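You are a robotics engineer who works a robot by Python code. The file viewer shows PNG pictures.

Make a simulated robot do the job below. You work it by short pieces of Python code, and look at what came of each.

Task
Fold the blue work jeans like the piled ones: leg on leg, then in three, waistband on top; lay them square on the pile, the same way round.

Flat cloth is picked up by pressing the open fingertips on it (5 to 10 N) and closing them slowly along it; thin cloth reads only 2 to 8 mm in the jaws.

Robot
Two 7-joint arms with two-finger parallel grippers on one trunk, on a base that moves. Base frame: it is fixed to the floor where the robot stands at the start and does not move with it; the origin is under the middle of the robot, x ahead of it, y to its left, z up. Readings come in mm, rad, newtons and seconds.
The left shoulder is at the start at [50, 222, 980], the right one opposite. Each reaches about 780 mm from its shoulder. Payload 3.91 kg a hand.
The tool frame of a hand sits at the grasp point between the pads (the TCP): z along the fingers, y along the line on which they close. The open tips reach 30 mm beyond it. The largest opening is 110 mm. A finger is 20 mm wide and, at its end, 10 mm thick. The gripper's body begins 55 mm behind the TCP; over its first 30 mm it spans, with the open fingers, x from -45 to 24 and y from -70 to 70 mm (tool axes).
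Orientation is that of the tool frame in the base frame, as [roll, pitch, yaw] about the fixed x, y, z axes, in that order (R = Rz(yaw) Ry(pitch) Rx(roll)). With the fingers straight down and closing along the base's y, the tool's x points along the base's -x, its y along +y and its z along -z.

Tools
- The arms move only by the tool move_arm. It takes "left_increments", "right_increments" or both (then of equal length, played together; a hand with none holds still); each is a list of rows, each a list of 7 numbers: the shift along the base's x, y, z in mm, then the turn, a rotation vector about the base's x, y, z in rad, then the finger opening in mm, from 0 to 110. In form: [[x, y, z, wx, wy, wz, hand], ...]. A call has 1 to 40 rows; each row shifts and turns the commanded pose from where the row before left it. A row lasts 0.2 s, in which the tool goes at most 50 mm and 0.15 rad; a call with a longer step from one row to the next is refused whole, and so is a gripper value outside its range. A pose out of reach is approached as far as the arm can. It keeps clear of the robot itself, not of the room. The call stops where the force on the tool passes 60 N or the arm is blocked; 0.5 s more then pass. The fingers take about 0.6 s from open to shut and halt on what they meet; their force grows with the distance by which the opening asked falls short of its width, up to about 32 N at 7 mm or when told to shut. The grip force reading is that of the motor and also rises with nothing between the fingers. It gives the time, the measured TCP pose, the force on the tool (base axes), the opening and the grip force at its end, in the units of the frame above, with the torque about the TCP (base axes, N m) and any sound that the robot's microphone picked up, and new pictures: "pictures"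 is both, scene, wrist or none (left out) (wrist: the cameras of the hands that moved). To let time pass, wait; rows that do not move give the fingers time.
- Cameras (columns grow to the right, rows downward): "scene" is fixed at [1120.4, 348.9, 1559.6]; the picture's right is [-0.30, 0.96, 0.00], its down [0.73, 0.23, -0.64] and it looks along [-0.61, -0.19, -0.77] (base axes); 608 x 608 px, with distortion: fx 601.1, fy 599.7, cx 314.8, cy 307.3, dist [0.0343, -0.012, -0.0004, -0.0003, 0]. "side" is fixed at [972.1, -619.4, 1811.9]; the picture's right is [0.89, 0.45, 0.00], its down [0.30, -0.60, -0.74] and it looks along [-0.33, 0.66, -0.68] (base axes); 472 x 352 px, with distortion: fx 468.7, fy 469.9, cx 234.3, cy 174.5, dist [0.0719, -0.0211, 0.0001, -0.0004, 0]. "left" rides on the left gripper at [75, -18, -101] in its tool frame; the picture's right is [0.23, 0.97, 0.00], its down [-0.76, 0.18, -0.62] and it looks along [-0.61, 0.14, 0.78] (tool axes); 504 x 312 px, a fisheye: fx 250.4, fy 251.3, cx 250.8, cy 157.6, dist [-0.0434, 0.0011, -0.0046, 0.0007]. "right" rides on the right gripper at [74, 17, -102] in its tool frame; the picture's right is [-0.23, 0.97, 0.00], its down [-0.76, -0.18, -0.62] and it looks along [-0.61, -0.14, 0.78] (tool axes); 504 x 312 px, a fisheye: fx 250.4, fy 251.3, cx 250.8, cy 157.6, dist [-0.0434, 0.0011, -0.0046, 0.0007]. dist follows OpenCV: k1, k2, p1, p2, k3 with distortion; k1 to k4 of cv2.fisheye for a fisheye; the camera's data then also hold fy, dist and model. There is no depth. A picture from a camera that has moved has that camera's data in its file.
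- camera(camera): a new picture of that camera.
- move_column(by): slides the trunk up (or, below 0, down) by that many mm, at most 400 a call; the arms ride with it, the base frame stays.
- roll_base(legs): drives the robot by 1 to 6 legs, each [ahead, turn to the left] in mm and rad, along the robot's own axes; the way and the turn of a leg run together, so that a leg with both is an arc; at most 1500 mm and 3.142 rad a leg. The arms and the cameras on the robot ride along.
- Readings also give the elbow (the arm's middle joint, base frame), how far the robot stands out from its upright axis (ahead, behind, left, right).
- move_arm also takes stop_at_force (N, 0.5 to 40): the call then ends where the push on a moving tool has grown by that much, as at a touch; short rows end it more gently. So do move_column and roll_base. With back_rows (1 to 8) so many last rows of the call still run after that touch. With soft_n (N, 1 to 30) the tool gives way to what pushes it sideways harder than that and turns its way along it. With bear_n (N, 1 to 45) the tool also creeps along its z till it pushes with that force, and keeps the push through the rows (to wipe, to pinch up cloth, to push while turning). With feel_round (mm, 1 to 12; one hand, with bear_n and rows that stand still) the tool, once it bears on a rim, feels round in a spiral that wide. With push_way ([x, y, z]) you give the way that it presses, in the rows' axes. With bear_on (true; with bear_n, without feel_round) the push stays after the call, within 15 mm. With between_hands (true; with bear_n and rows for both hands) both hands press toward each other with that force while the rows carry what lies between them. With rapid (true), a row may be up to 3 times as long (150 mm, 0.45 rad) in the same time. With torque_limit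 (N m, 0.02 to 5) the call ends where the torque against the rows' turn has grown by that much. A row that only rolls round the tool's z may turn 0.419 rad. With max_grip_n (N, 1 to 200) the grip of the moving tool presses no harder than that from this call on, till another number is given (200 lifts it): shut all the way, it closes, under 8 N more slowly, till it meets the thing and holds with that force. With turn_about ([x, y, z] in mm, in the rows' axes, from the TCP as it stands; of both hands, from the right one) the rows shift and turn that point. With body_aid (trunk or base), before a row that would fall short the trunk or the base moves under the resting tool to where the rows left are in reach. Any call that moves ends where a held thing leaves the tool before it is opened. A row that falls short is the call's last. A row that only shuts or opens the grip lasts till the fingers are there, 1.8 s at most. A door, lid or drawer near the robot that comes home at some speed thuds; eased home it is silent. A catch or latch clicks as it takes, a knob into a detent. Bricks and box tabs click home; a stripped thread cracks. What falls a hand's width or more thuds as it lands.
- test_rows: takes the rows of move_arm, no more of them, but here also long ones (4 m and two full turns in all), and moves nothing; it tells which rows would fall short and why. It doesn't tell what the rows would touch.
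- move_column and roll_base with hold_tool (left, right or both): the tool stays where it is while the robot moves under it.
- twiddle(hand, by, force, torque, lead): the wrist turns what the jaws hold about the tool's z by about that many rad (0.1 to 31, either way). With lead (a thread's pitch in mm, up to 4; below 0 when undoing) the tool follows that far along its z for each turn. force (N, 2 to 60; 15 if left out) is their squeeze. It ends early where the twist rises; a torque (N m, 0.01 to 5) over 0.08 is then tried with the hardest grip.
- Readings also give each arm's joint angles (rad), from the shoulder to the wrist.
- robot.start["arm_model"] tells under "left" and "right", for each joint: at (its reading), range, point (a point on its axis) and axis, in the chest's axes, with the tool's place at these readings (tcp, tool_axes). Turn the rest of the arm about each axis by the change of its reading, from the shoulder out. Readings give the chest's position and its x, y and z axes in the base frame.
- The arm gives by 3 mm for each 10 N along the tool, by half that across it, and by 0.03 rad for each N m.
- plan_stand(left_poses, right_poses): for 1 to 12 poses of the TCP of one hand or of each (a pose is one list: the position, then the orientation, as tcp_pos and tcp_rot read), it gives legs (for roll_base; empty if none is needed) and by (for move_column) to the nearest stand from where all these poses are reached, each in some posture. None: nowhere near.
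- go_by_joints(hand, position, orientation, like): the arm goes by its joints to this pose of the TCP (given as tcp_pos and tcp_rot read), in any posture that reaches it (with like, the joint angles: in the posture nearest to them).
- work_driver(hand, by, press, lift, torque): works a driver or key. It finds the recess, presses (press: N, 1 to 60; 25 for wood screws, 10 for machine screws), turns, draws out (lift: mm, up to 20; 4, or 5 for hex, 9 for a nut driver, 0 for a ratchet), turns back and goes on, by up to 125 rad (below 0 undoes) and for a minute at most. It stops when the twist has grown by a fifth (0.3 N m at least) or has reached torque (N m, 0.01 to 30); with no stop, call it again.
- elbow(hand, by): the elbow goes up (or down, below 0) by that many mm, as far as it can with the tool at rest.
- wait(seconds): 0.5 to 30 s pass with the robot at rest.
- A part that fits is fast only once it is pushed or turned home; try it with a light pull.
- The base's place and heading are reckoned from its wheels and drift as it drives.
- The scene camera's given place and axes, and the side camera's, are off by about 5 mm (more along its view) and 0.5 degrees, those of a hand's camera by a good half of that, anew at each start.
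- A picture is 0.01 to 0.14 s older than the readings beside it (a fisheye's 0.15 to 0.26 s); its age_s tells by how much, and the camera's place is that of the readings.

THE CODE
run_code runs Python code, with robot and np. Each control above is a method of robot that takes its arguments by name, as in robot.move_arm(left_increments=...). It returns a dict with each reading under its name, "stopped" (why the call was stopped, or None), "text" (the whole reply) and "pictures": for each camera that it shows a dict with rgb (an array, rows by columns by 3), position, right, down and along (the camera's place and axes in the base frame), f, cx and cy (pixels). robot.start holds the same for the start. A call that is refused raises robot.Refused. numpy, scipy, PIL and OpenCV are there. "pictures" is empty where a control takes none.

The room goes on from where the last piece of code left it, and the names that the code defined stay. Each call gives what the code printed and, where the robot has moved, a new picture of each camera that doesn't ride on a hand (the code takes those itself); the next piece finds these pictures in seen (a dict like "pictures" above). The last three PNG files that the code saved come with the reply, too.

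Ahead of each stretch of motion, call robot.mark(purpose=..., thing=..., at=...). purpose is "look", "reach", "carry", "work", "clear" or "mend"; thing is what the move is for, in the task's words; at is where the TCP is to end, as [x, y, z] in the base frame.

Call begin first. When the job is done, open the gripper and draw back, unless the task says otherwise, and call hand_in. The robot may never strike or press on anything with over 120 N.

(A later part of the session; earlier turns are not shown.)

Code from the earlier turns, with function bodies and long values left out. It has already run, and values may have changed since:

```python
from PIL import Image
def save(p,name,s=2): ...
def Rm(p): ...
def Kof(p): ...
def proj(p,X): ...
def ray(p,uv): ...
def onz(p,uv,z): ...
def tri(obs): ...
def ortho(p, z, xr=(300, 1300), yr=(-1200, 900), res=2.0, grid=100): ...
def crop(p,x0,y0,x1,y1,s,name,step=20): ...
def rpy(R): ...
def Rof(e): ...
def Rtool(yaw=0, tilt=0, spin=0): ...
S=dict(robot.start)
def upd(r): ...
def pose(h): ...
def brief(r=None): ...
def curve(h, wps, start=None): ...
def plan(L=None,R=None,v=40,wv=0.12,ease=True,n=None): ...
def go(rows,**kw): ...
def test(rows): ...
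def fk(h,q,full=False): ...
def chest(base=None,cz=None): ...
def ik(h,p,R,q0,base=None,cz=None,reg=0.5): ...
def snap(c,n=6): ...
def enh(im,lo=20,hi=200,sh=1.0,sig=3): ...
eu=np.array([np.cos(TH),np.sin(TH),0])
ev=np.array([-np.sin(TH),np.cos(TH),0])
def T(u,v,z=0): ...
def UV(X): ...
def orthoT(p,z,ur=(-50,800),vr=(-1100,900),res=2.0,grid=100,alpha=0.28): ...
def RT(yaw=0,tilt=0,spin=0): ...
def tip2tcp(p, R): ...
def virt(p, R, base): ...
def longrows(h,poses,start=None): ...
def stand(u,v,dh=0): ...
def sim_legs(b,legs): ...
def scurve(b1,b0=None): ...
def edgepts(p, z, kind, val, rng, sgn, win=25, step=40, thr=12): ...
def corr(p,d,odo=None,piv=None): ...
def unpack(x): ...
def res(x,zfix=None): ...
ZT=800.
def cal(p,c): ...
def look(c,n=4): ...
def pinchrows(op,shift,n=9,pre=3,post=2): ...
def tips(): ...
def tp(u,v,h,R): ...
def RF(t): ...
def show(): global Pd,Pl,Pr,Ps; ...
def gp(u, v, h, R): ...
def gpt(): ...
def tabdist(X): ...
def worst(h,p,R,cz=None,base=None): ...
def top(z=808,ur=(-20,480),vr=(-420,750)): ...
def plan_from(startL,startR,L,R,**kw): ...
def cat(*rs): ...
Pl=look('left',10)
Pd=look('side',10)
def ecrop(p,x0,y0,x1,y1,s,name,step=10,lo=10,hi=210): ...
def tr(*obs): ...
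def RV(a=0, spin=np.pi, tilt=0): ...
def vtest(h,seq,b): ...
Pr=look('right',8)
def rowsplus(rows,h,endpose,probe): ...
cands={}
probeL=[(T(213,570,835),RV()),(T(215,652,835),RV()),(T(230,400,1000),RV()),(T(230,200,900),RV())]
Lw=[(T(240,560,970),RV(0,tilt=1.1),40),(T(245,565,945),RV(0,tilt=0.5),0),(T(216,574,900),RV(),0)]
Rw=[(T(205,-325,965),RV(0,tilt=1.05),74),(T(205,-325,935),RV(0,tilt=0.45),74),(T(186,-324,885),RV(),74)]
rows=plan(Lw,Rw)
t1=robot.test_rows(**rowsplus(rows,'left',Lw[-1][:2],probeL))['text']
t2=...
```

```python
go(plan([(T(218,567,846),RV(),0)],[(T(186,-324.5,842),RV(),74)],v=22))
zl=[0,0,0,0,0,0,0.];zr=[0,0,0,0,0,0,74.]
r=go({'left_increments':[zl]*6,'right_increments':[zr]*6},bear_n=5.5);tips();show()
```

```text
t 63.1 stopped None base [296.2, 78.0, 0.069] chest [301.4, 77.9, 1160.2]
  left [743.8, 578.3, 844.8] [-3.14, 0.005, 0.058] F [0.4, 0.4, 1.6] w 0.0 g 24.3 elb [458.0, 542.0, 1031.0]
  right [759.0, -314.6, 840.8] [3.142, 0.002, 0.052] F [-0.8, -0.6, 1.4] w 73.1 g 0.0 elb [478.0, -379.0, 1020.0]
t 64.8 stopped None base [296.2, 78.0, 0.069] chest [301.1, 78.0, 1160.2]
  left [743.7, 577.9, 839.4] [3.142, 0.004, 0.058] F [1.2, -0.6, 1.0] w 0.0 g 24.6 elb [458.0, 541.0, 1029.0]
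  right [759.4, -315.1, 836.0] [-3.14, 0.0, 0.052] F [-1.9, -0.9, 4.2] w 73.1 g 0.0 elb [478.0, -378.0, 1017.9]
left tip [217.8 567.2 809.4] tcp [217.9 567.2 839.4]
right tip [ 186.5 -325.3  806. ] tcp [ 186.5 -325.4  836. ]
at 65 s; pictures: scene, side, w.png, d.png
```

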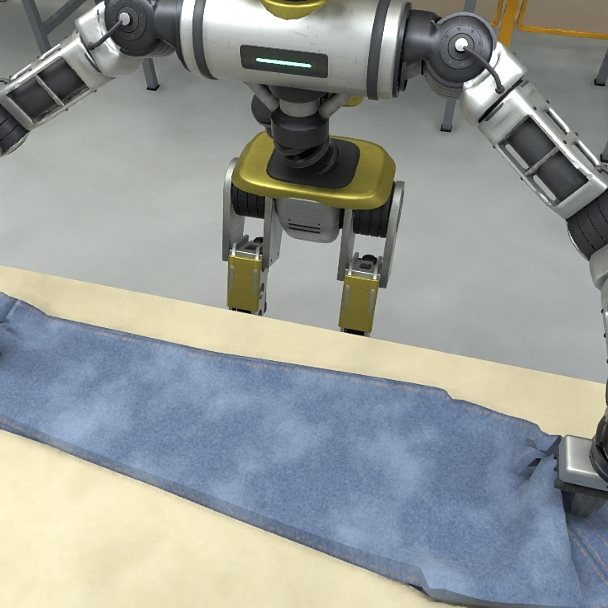

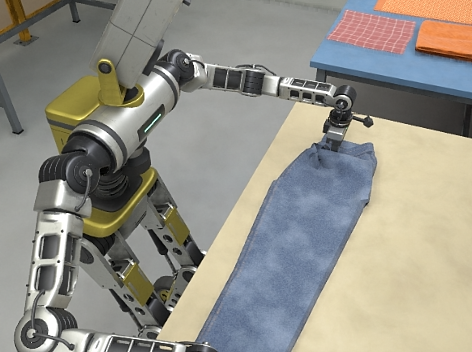

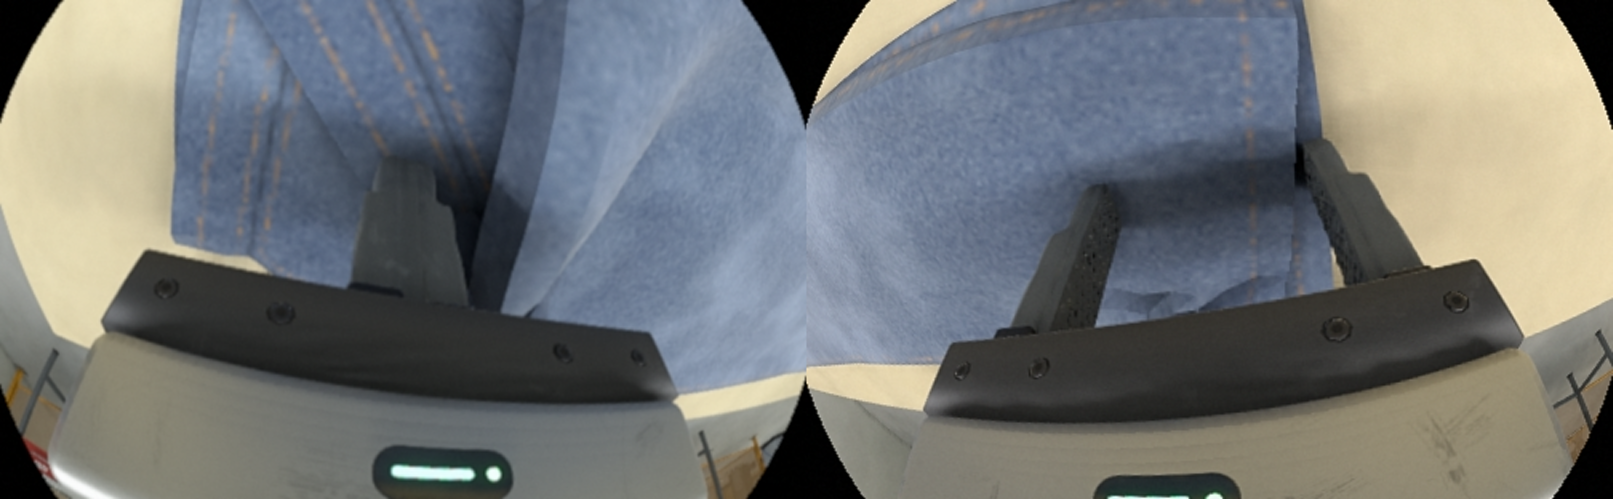

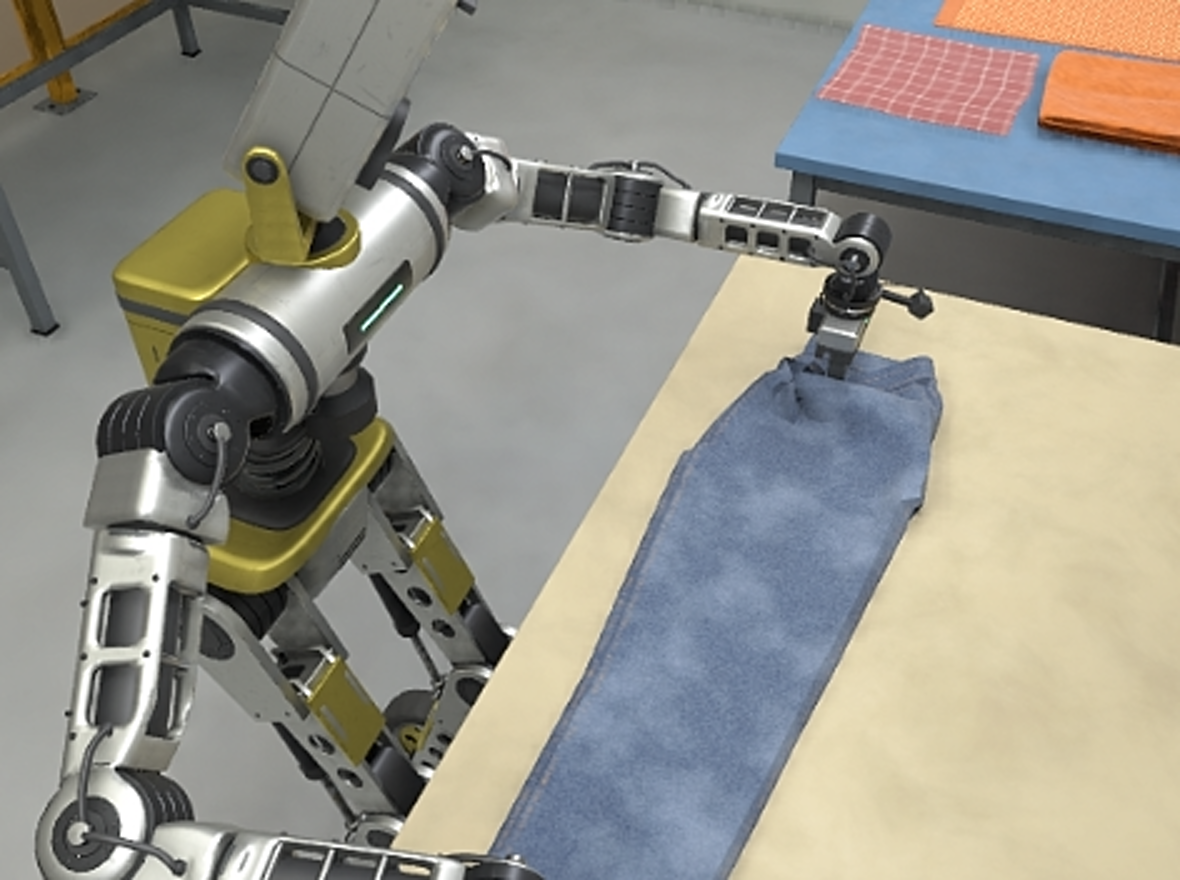

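```python
def srows(d,n,w): return [[float(x) for x in np.array(d)/n]+[0,0,0,float(w)]]*n
robot.mark(purpose='mend',thing='stroke the pleat out of the upper waistband',at=[float(x) for x in T(218,652,837)])
rl=[zl]*3+srows(-6*eu+45*ev,6,0)
r=go({'left_increments':rl,'right_increments':[zr]*len(rl)},bear_n=5);tips();show()
Image.fromarray(np.hstack([enh(orthoT(Pl,808,(80,380),(440,740),0.5,20,0.15),10,210,0.5,4),enh(orthoT(Pd,808,(80,380),(440,740),0.5,20,0.15),10,210,0.5,4)])).save('o.png')
```

```text
t 67.0 stopped None base [296.2, 78.0, 0.069] chest [300.9, 77.7, 1160.2]
  left [735.2, 621.2, 835.6] [3.136, 0.0, 0.056] F [0.6, -2.1, 3.4] w 0.0 g 24.4 elb [458.0, 546.0, 1037.0]
  right [759.4, -315.2, 835.5] [-3.138, 0.0, 0.052] F [-2.1, -0.8, 5.8] w 73.1 g 0.1 elb [478.0, -378.0, 1017.9]
left tip [211.7 610.7 805.6] tcp [211.7 610.9 835.6]
right tip [ 186.5 -325.4  805.5] tcp [ 186.5 -325.5  835.5]
at 67 s; pictures: scene, side, w.png, d.png, o.png
```

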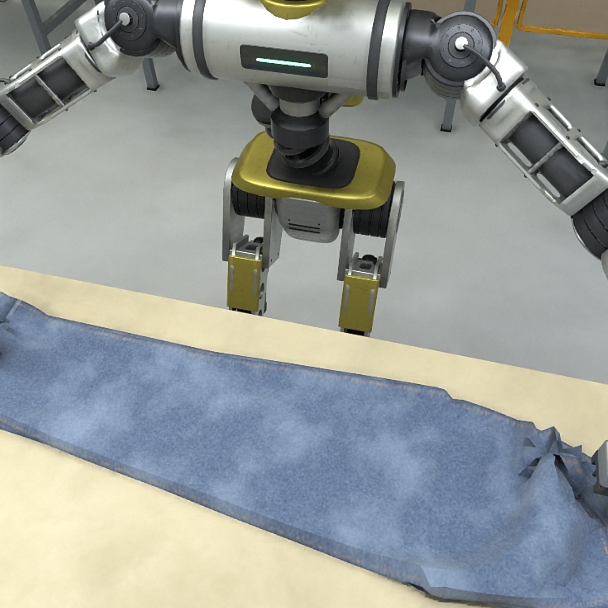

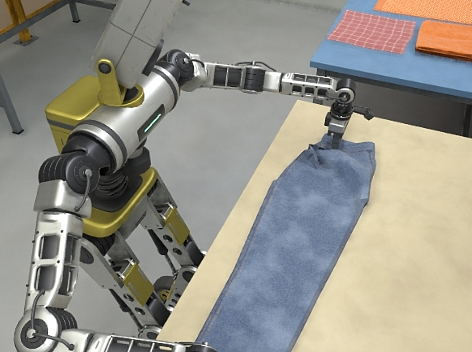

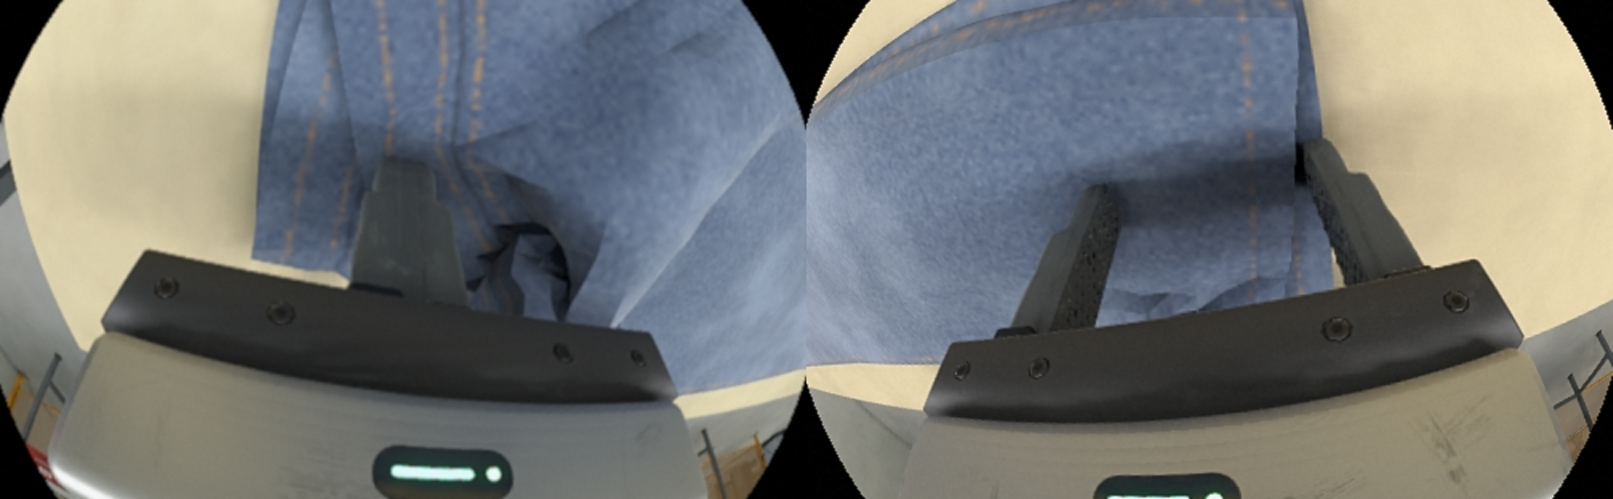

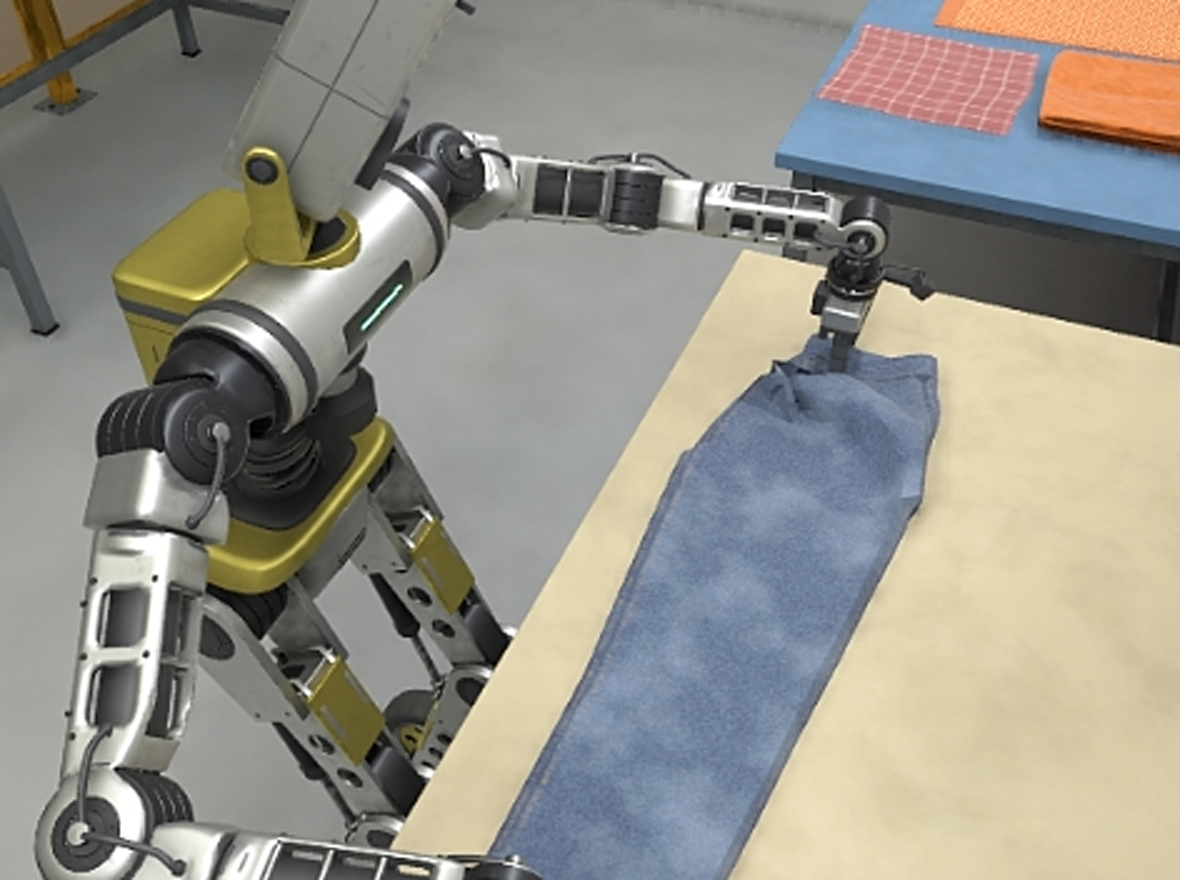

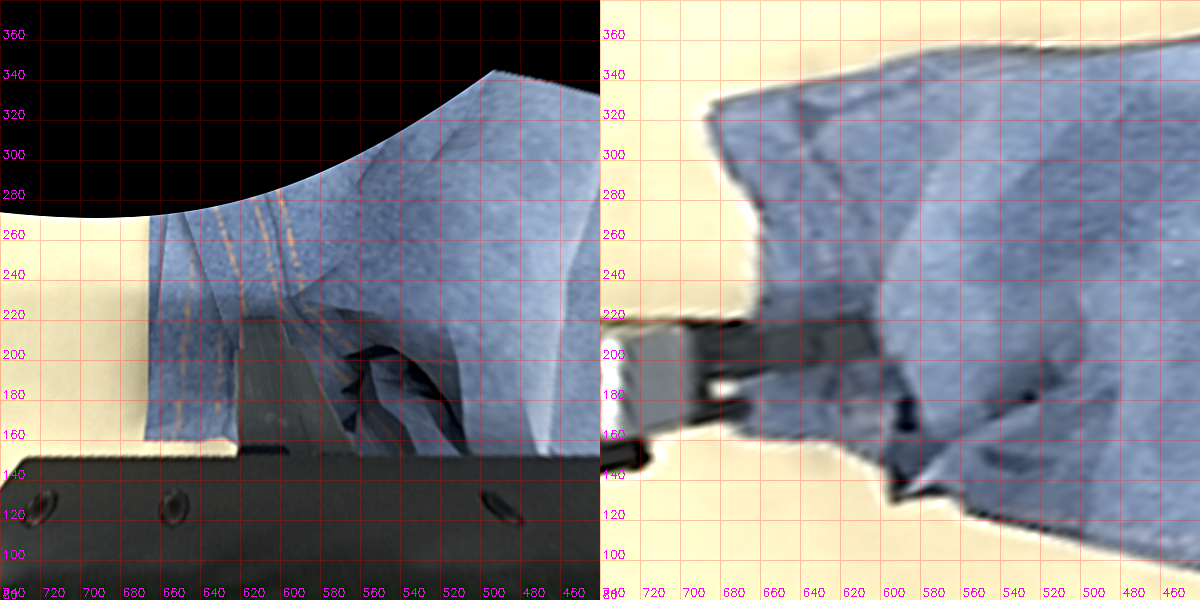

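```python
rl=[zl]*1+srows(0*eu+40*ev,6,0)
r=go({'left_increments':rl,'right_increments':[zr]*len(rl)},bear_n=6);tips();show()
Image.fromarray(np.hstack([enh(orthoT(Pl,808,(80,380),(440,740),0.5,20,0.15),10,210,0.5,4),enh(orthoT(Pd,808,(80,380),(440,740),0.5,20,0.15),10,210,0.5,4)])).save('o.png')
Ps=look('scene',8);ecrop(Ps,490,410,608,608,5,'d.png')
```

```text
t 69.0 stopped None base [296.2, 78.0, 0.069] chest [300.9, 77.6, 1160.2]
  left [733.1, 661.6, 836.2] [3.135, 0.0, 0.056] F [1.1, -2.3, 5.8] w 0.0 g 24.7 elb [472.0, 544.0, 1047.0]
  right [759.5, -314.9, 835.5] [-3.136, 0.0, 0.052] F [-1.8, -0.2, 5.8] w 73.1 g 0.4 elb [478.0, -378.0, 1017.9]
left tip [211.7 651.2 806.2] tcp [211.7 651.4 836.2]
right tip [ 186.6 -325.   805.5] tcp [ 186.6 -325.2  835.5]
at 69 s; pictures: scene, side, w.png, o.png, d.png
```

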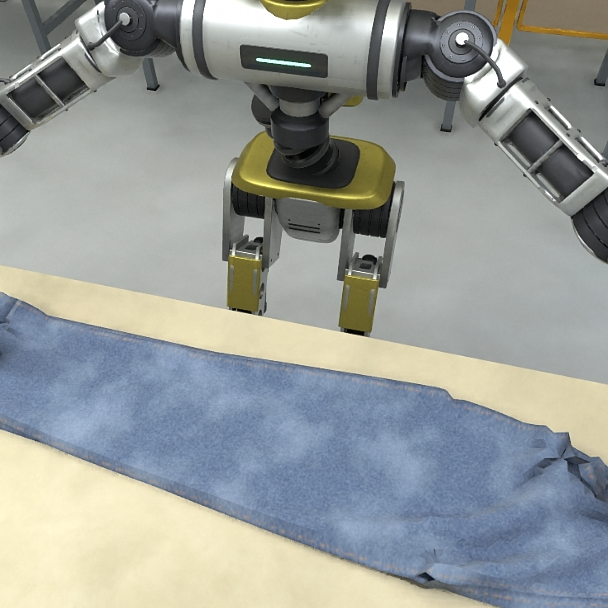

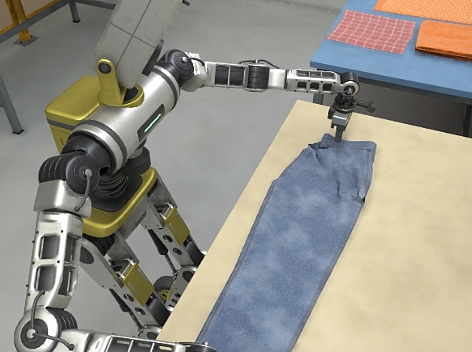

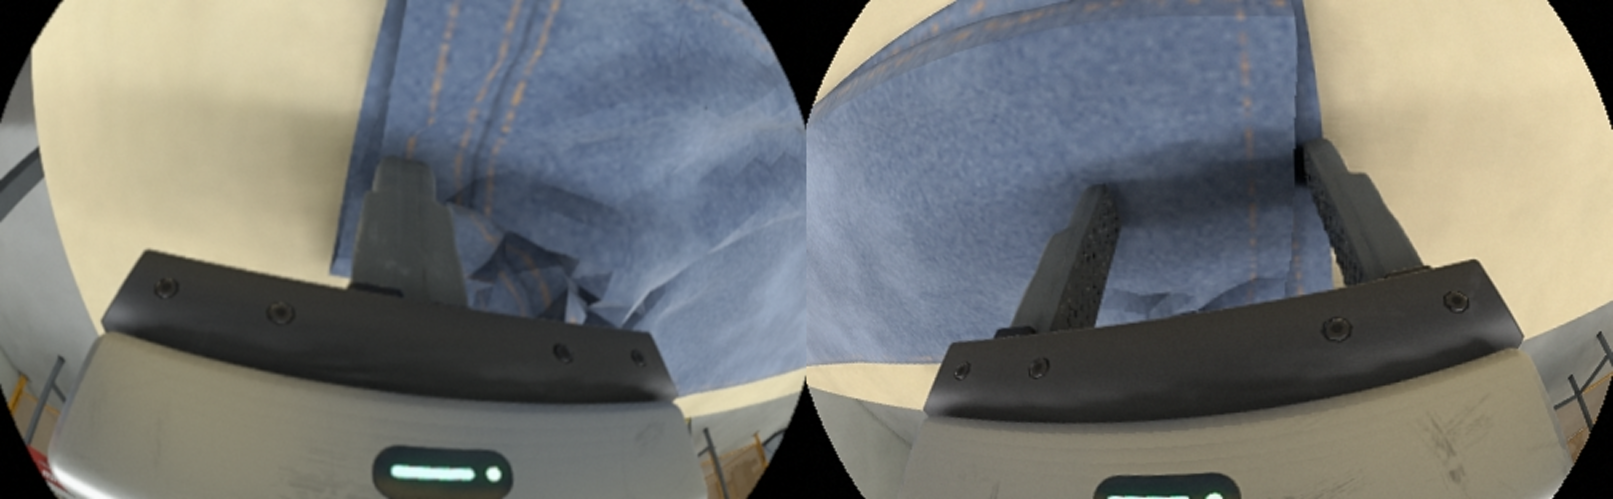

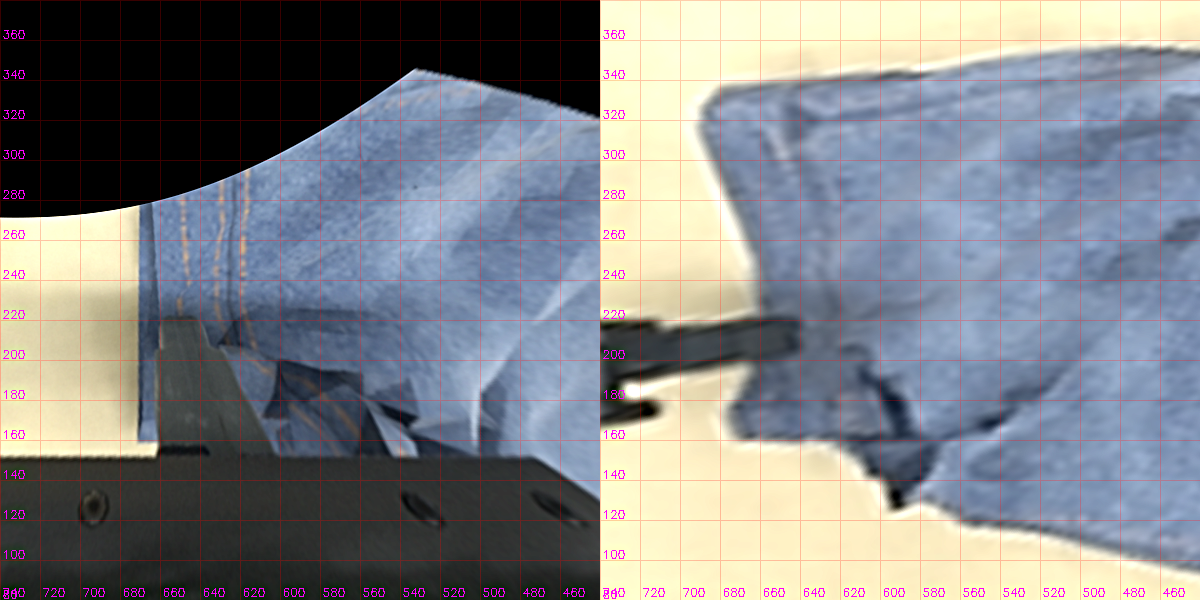

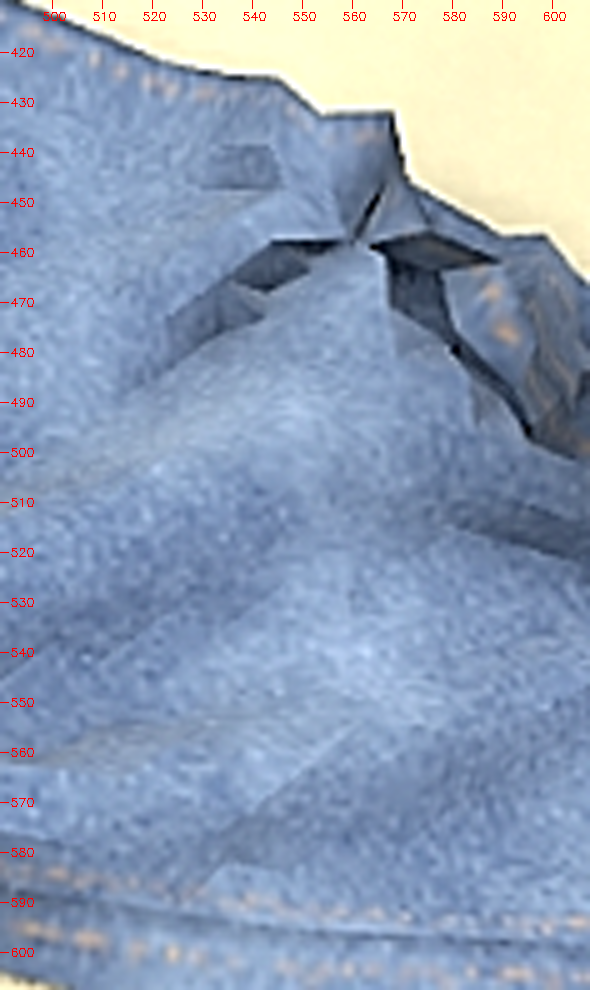

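```python
Pd=look('side',10);Pl=look('left',8)
Image.fromarray(np.vstack([enh(orthoT(Ps,815,(60,400),(300,720),0.6,20,0.15),10,210,0.5,4),enh(orthoT(Pd,815,(60,400),(300,720),0.6,20,0.15),10,210,0.5,4)])).save('o.png')
ecrop(Pl,200,0,504,230,4,'a.png');ecrop(Pd,290,120,390,220,10,'c.png')
```

```text
at 69 s; pictures: o.png, a.png, c.png
```

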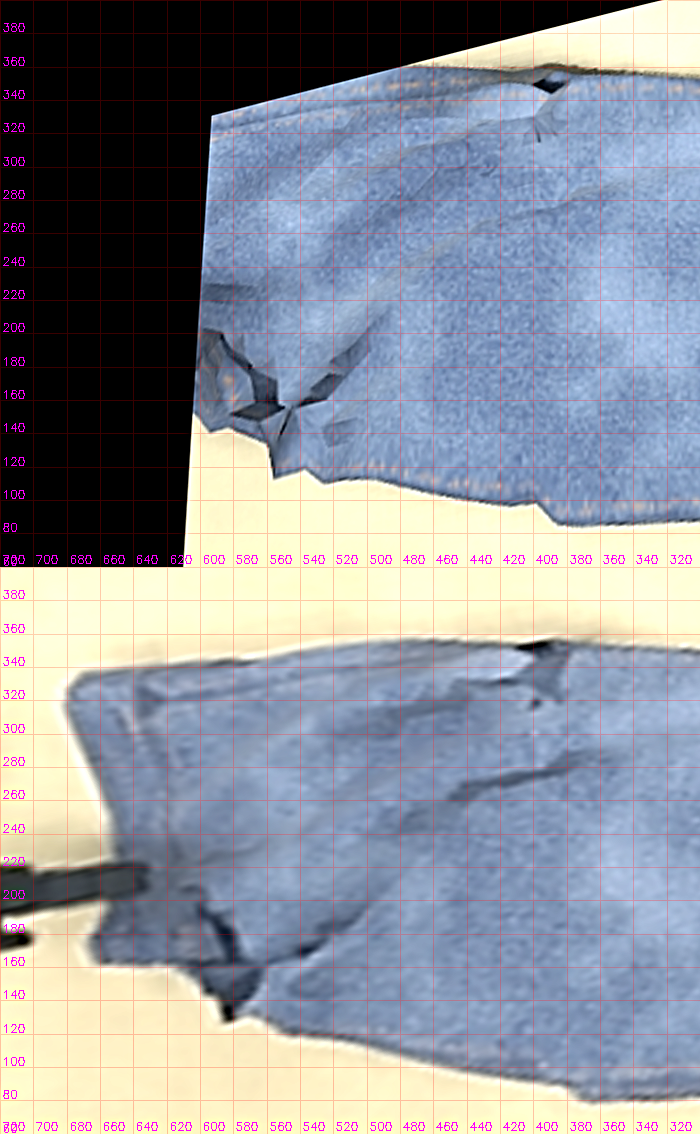

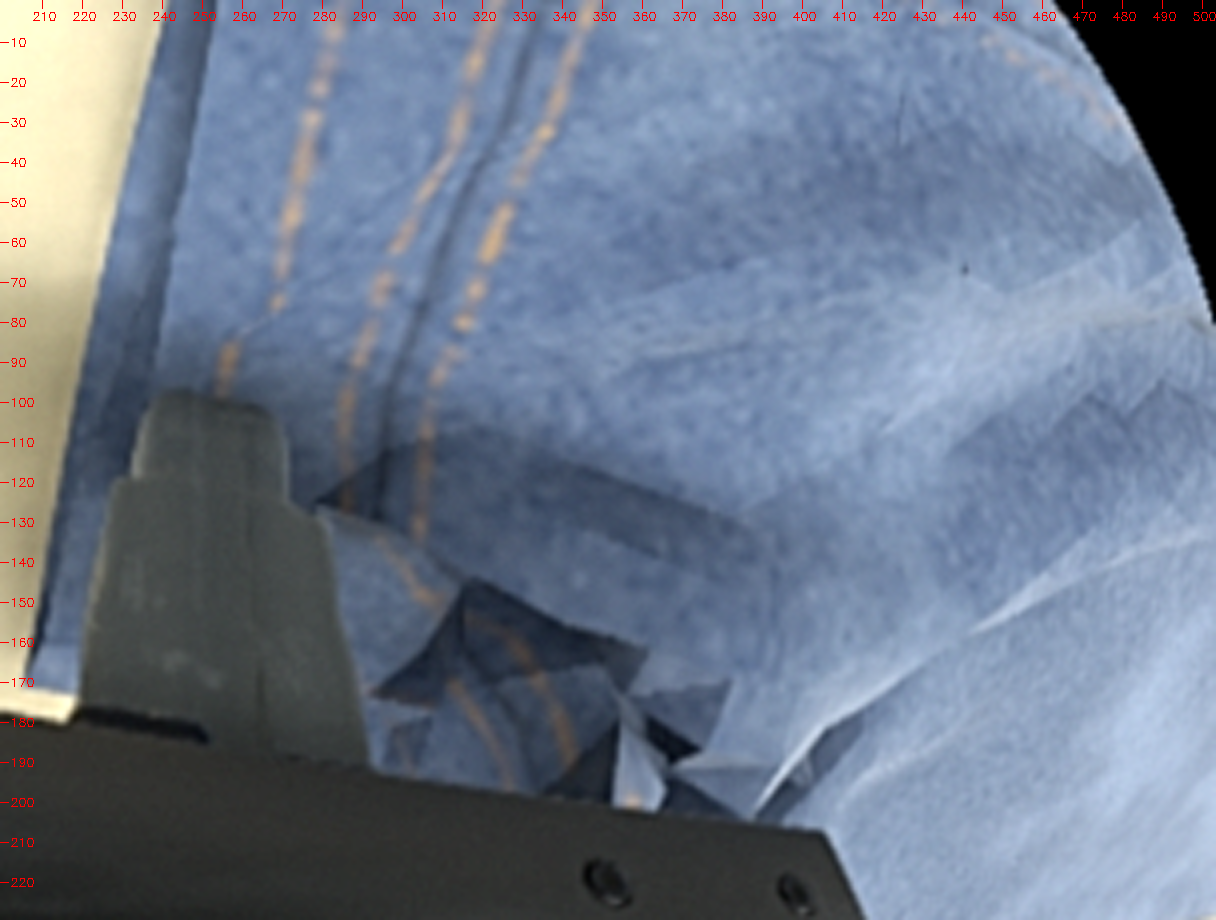

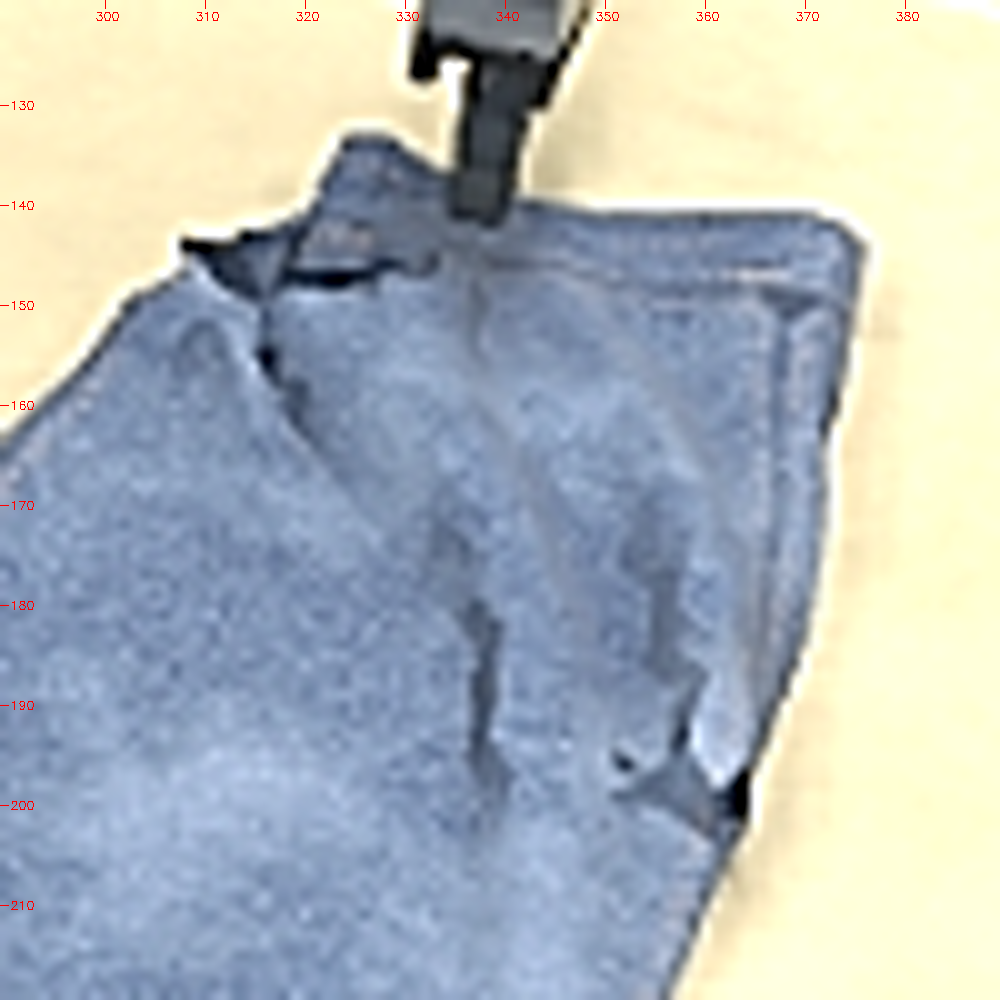

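```python
rl=srows(38*eu+2*ev,6,0)
r=go({'left_increments':rl,'right_increments':[zr]*len(rl)},bear_n=5);tips()
r=go(plan(L=[(T(247,650,865),RV(),10),(T(205,615,925),RV(0,tilt=0.45),60)],v=30));tips()
show();Pl=look('left',8);Ps=look('scene',8)
ecrop(Pl,130,20,380,200,5,'a.png');ecrop(Ps,490,410,608,608,5,'b.png')
Image.fromarray(np.hstack([enh(orthoT(Pl,812,(80,400),(420,720),0.5,20,0.15),10,210,0.5,4),enh(orthoT(Pd,812,(80,400),(420,720),0.5,20,0.15),10,210,0.5,4)])).save('o.png')
```

```text
t 70.7 stopped None base [296.2, 78.0, 0.069] chest [300.6, 77.6, 1160.2]
  left [769.4, 666.2, 836.1] [3.136, 0.005, 0.056] F [-2.2, -1.0, 5.4] w 0.0 g 24.6 elb [536.0, 506.0, 1073.0]
  right [759.3, -314.1, 835.5] [-3.136, 0.0, 0.052] F [-1.6, -0.1, 5.0] w 73.1 g 0.2 elb [478.0, -378.0, 1017.9]
left tip [248.  653.9 806.1] tcp [248.2 654.  836.1]
right tip [ 186.5 -324.2  805.5] tcp [ 186.5 -324.4  835.5]
t 72.3 stopped None base [296.2, 78.0, 0.069] chest [301.2, 78.1, 1160.2]
  left [729.6, 625.0, 923.2] [3.142, -0.452, 0.051] F [-0.7, 1.2, 0.5] w 59.9 g 0.0 elb [360.0, 593.0, 1095.0]
  right [759.5, -314.0, 835.5] [-3.136, 0.0, 0.051] F [-1.9, 0.0, 4.9] w 73.1 g 0.1 elb [478.0, -378.0, 1017.9]
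left tip [210.4 615.  891.8] tcp [206.3 615.  923.2]
right tip [ 186.7 -324.1  805.5] tcp [ 186.7 -324.3  835.5]
at 72 s; pictures: scene, side, a.png, b.png, o.png
```

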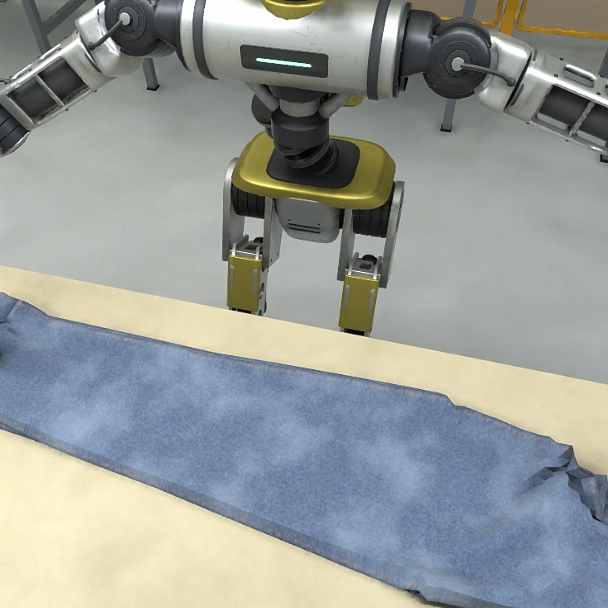

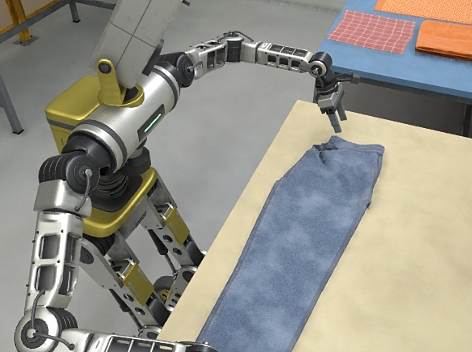

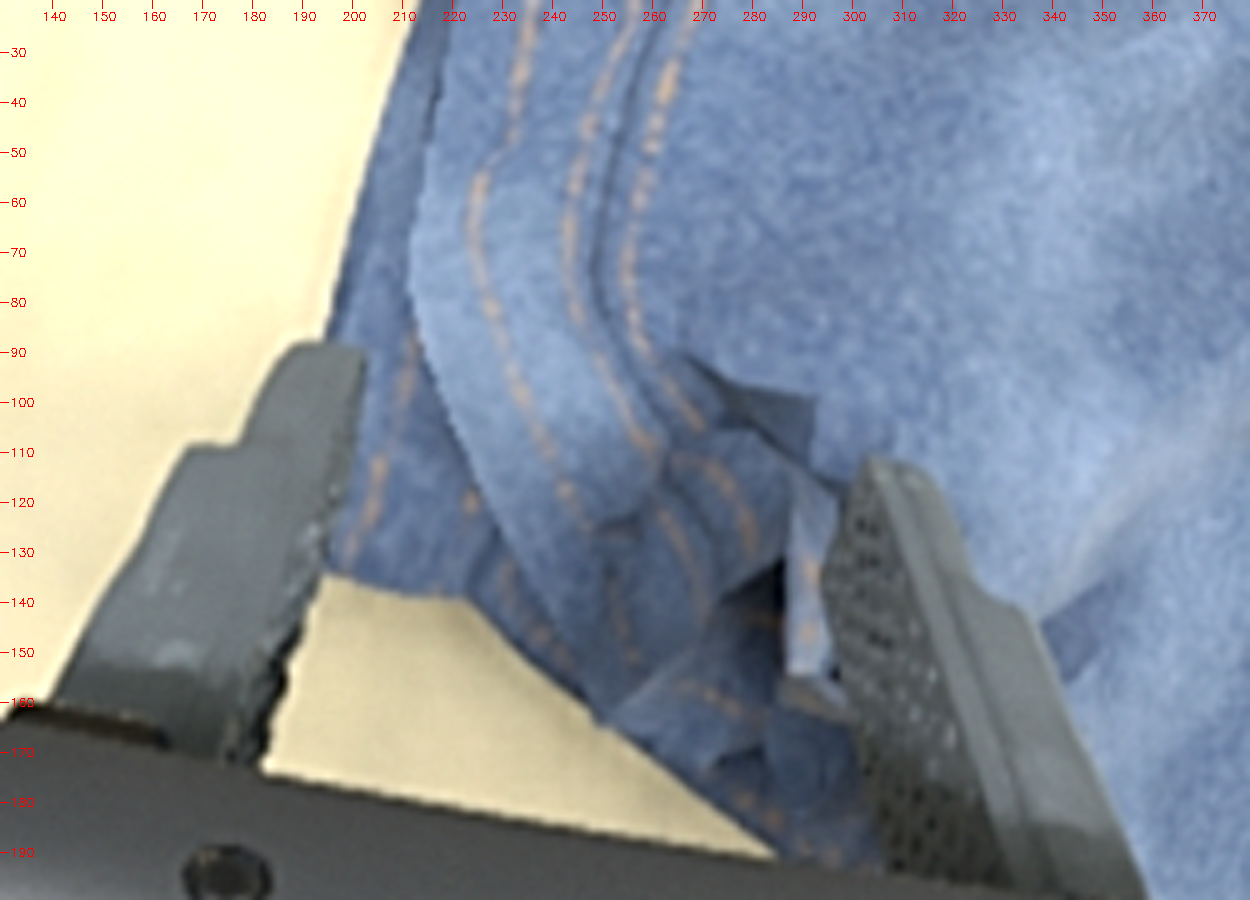

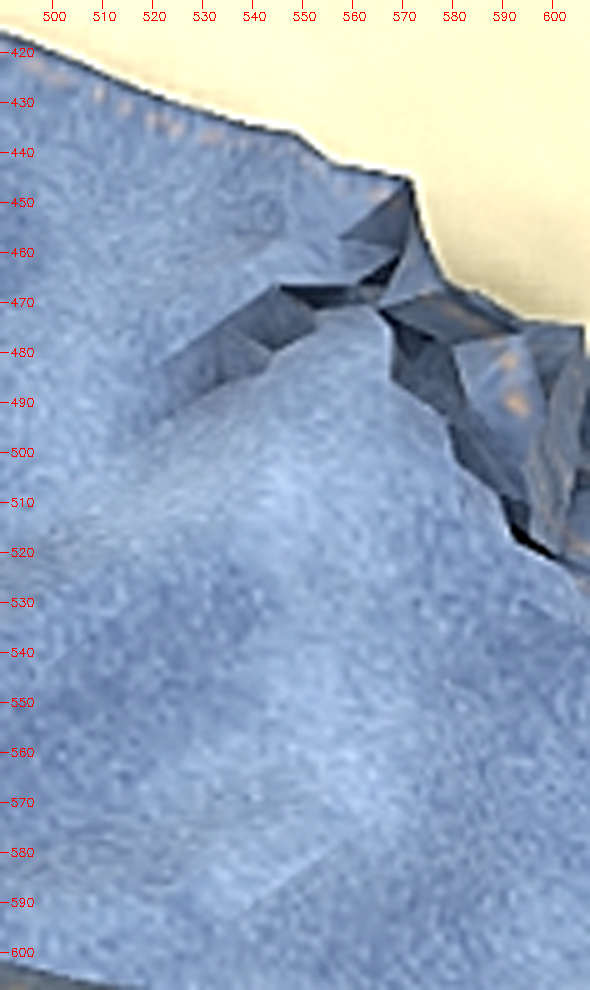

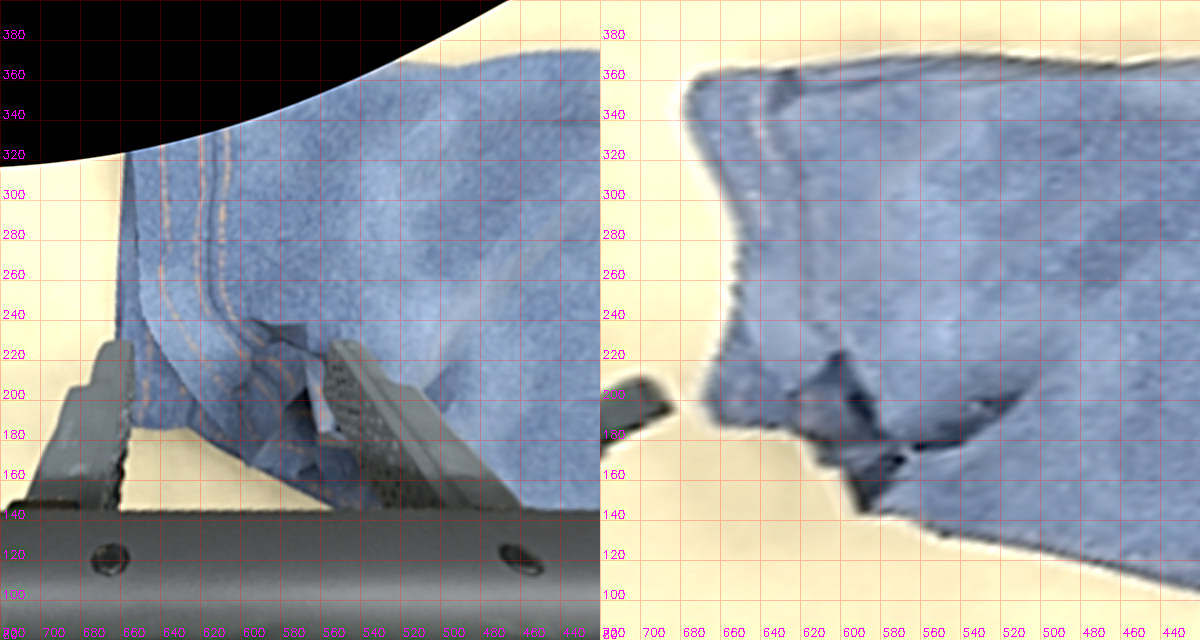

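```python
sv=[(571,445),(566,470),(578,466),(592,476),(581,478),(598,477),(606,475),(595,505),(601,521),(592,516),(580,497),(568,485),(591,485)]
lv=[(285,131),(287,112),(296,118),(287,155),(296,154),(271,146),(251,164),(262,110),(266,90),(292,99),(271,172),(283,168),(292,140),(273,159),(258,124)]
for a in lv:
    c=[]
    for b in sv:
        X,e=tri([(Pl,a),(Ps,b)]);u=UV(X)-[0,0,ZT]
        if e[0]<2.2 and 0<u[2]<70: c.append((b,np.round(u).tolist(),round(e[0],1)))
    print(a,c)
Pd=look('side',12);ecrop(Pd,300,125,360,175,16,'c.png',5)
print(S['left_joint angles'])
```

```text
(285, 131) [((580, 497), [206.0, 569.0, 16.0], np.float64(0.9))]
(287, 112) [((595, 505), [224.0, 577.0, 41.0], np.float64(0.6))]
(296, 118) []
(287, 155) [((592, 476), [190.0, 572.0, 49.0], np.float64(0.6)), ((581, 478), [186.0, 566.0, 30.0], np.float64(0.2)), ((598, 477), [193.0, 575.0, 58.0], np.float64(2.1)), ((568, 485), [183.0, 558.0, 1.0], np.float64(1.6))]
(296, 154) [((592, 476), [195.0, 568.0, 59.0], np.float64(1.4)), ((581, 478), [191.0, 562.0, 41.0], np.float64(0.8))]
(271, 146) [((591, 485), [190.0, 580.0, 23.0], np.float64(1.0))]
(251, 164) [((598, 477), [167.0, 594.0, 9.0], np.float64(0.4)), ((606, 475), [172.0, 597.0, 27.0], np.float64(0.7))]
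(262, 110) [((601, 521), [223.0, 595.0, 4.0], np.float64(2.1))]
(266, 90) []
(292, 99) [((592, 516), [237.0, 575.0, 36.0], np.float64(0.2))]
(271, 172) []
(283, 168) [((566, 470), [165.0, 557.0, 1.0], np.float64(1.8))]
(292, 140) [((591, 485), [203.0, 570.0, 49.0], np.float64(0.1))]
(273, 159) [((592, 476), [181.0, 579.0, 32.0], np.float64(0.1)), ((581, 478), [176.0, 573.0, 10.0], np.float64(0.7)), ((598, 477), [184.0, 582.0, 41.0], np.float64(1.7)), ((606, 475), [187.0, 586.0, 57.0], np.float64(1.9))]
(258, 124) [((595, 505), [205.0, 593.0, 0.0], np.float64(2.1))]
[0.337, 1.333, -0.325, 1.536, -1.806, 1.133, 0.026]
at 72 s; pictures: c.png
```

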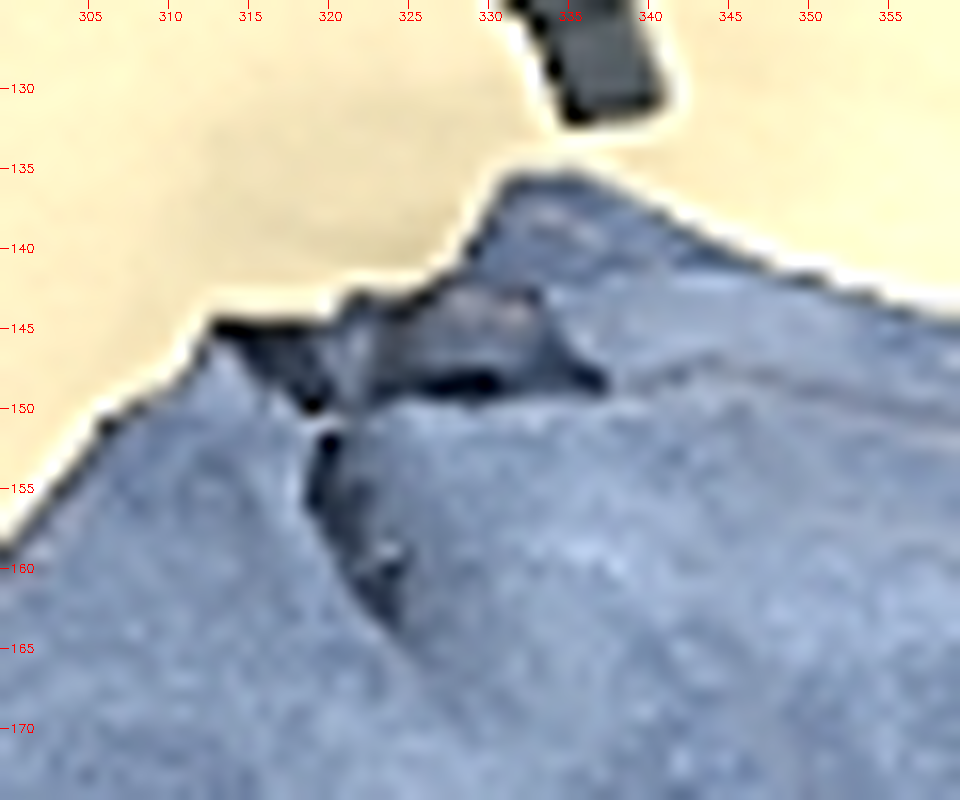

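```python
Lw=[(T(196,603,885),RV(0,tilt=0.15),0),(T(187,595,843),RV(),0)]
rows=plan(L=Lw,v=22,wv=0.1)
t1=robot.test_rows(**rowsplus(rows,'left',Lw[-1][:2],[(T(187,595,835),RV()),(T(190,660,835),RV()),(T(230,400,1000),RV()),(T(230,200,900),RV())]))['text'];print(t1)
if 'every row' in t1:
    robot.mark(purpose='mend',thing='draw out the crumpled corner of the upper waistband',at=[float(x) for x in T(190,657,836)])
    go(rows)
    rl=[zl]*5+srows(2*eu+35*ev,5,0)
    r=go({'left_increments':rl,'right_increments':[zr]*len(rl)},bear_n=8);tips();print(S['left_joint angles'])
    show();Ps=look('scene',8);ecrop(Ps,490,410,608,608,5,'b.png')
```

```text
every row is in reach
t 74.1 stopped None base [296.2, 78.0, 0.069] chest [301.0, 78.1, 1160.2]
  left [710.8, 604.4, 842.9] [-3.136, 0.0, 0.052] F [1.8, 1.5, 0.7] w 0.0 g 24.9 elb [425.0, 563.0, 1044.0]
  right [759.4, -314.0, 835.6] [-3.136, 0.0, 0.052] F [-1.3, 0.1, 4.2] w 73.1 g 0.0 elb [478.0, -378.0, 1017.9]
t 76.4 stopped None base [296.2, 78.0, 0.069] chest [300.2, 77.4, 1160.2]
  left [711.7, 636.9, 834.6] [3.14, -0.005, 0.051] F [-0.5, -4.0, 7.9] w 0.0 g 25.1 elb [434.0, 560.0, 1045.0]
  right [759.5, -314.4, 834.8] [-3.129, -0.002, 0.052] F [-2.1, 1.9, 8.0] w 73.3 g 0.7 elb [478.0, -377.0, 1018.0]
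left tip [189.2 627.8 804.6] tcp [189.  627.8 834.6]
right tip [ 186.7 -324.3  804.8] tcp [ 186.7 -324.7  834.8]
[0.682, 1.031, -0.586, 1.093, -2.009, 1.524, -0.161]
at 76 s; pictures: scene, side, w.png, d.png, b.png
```

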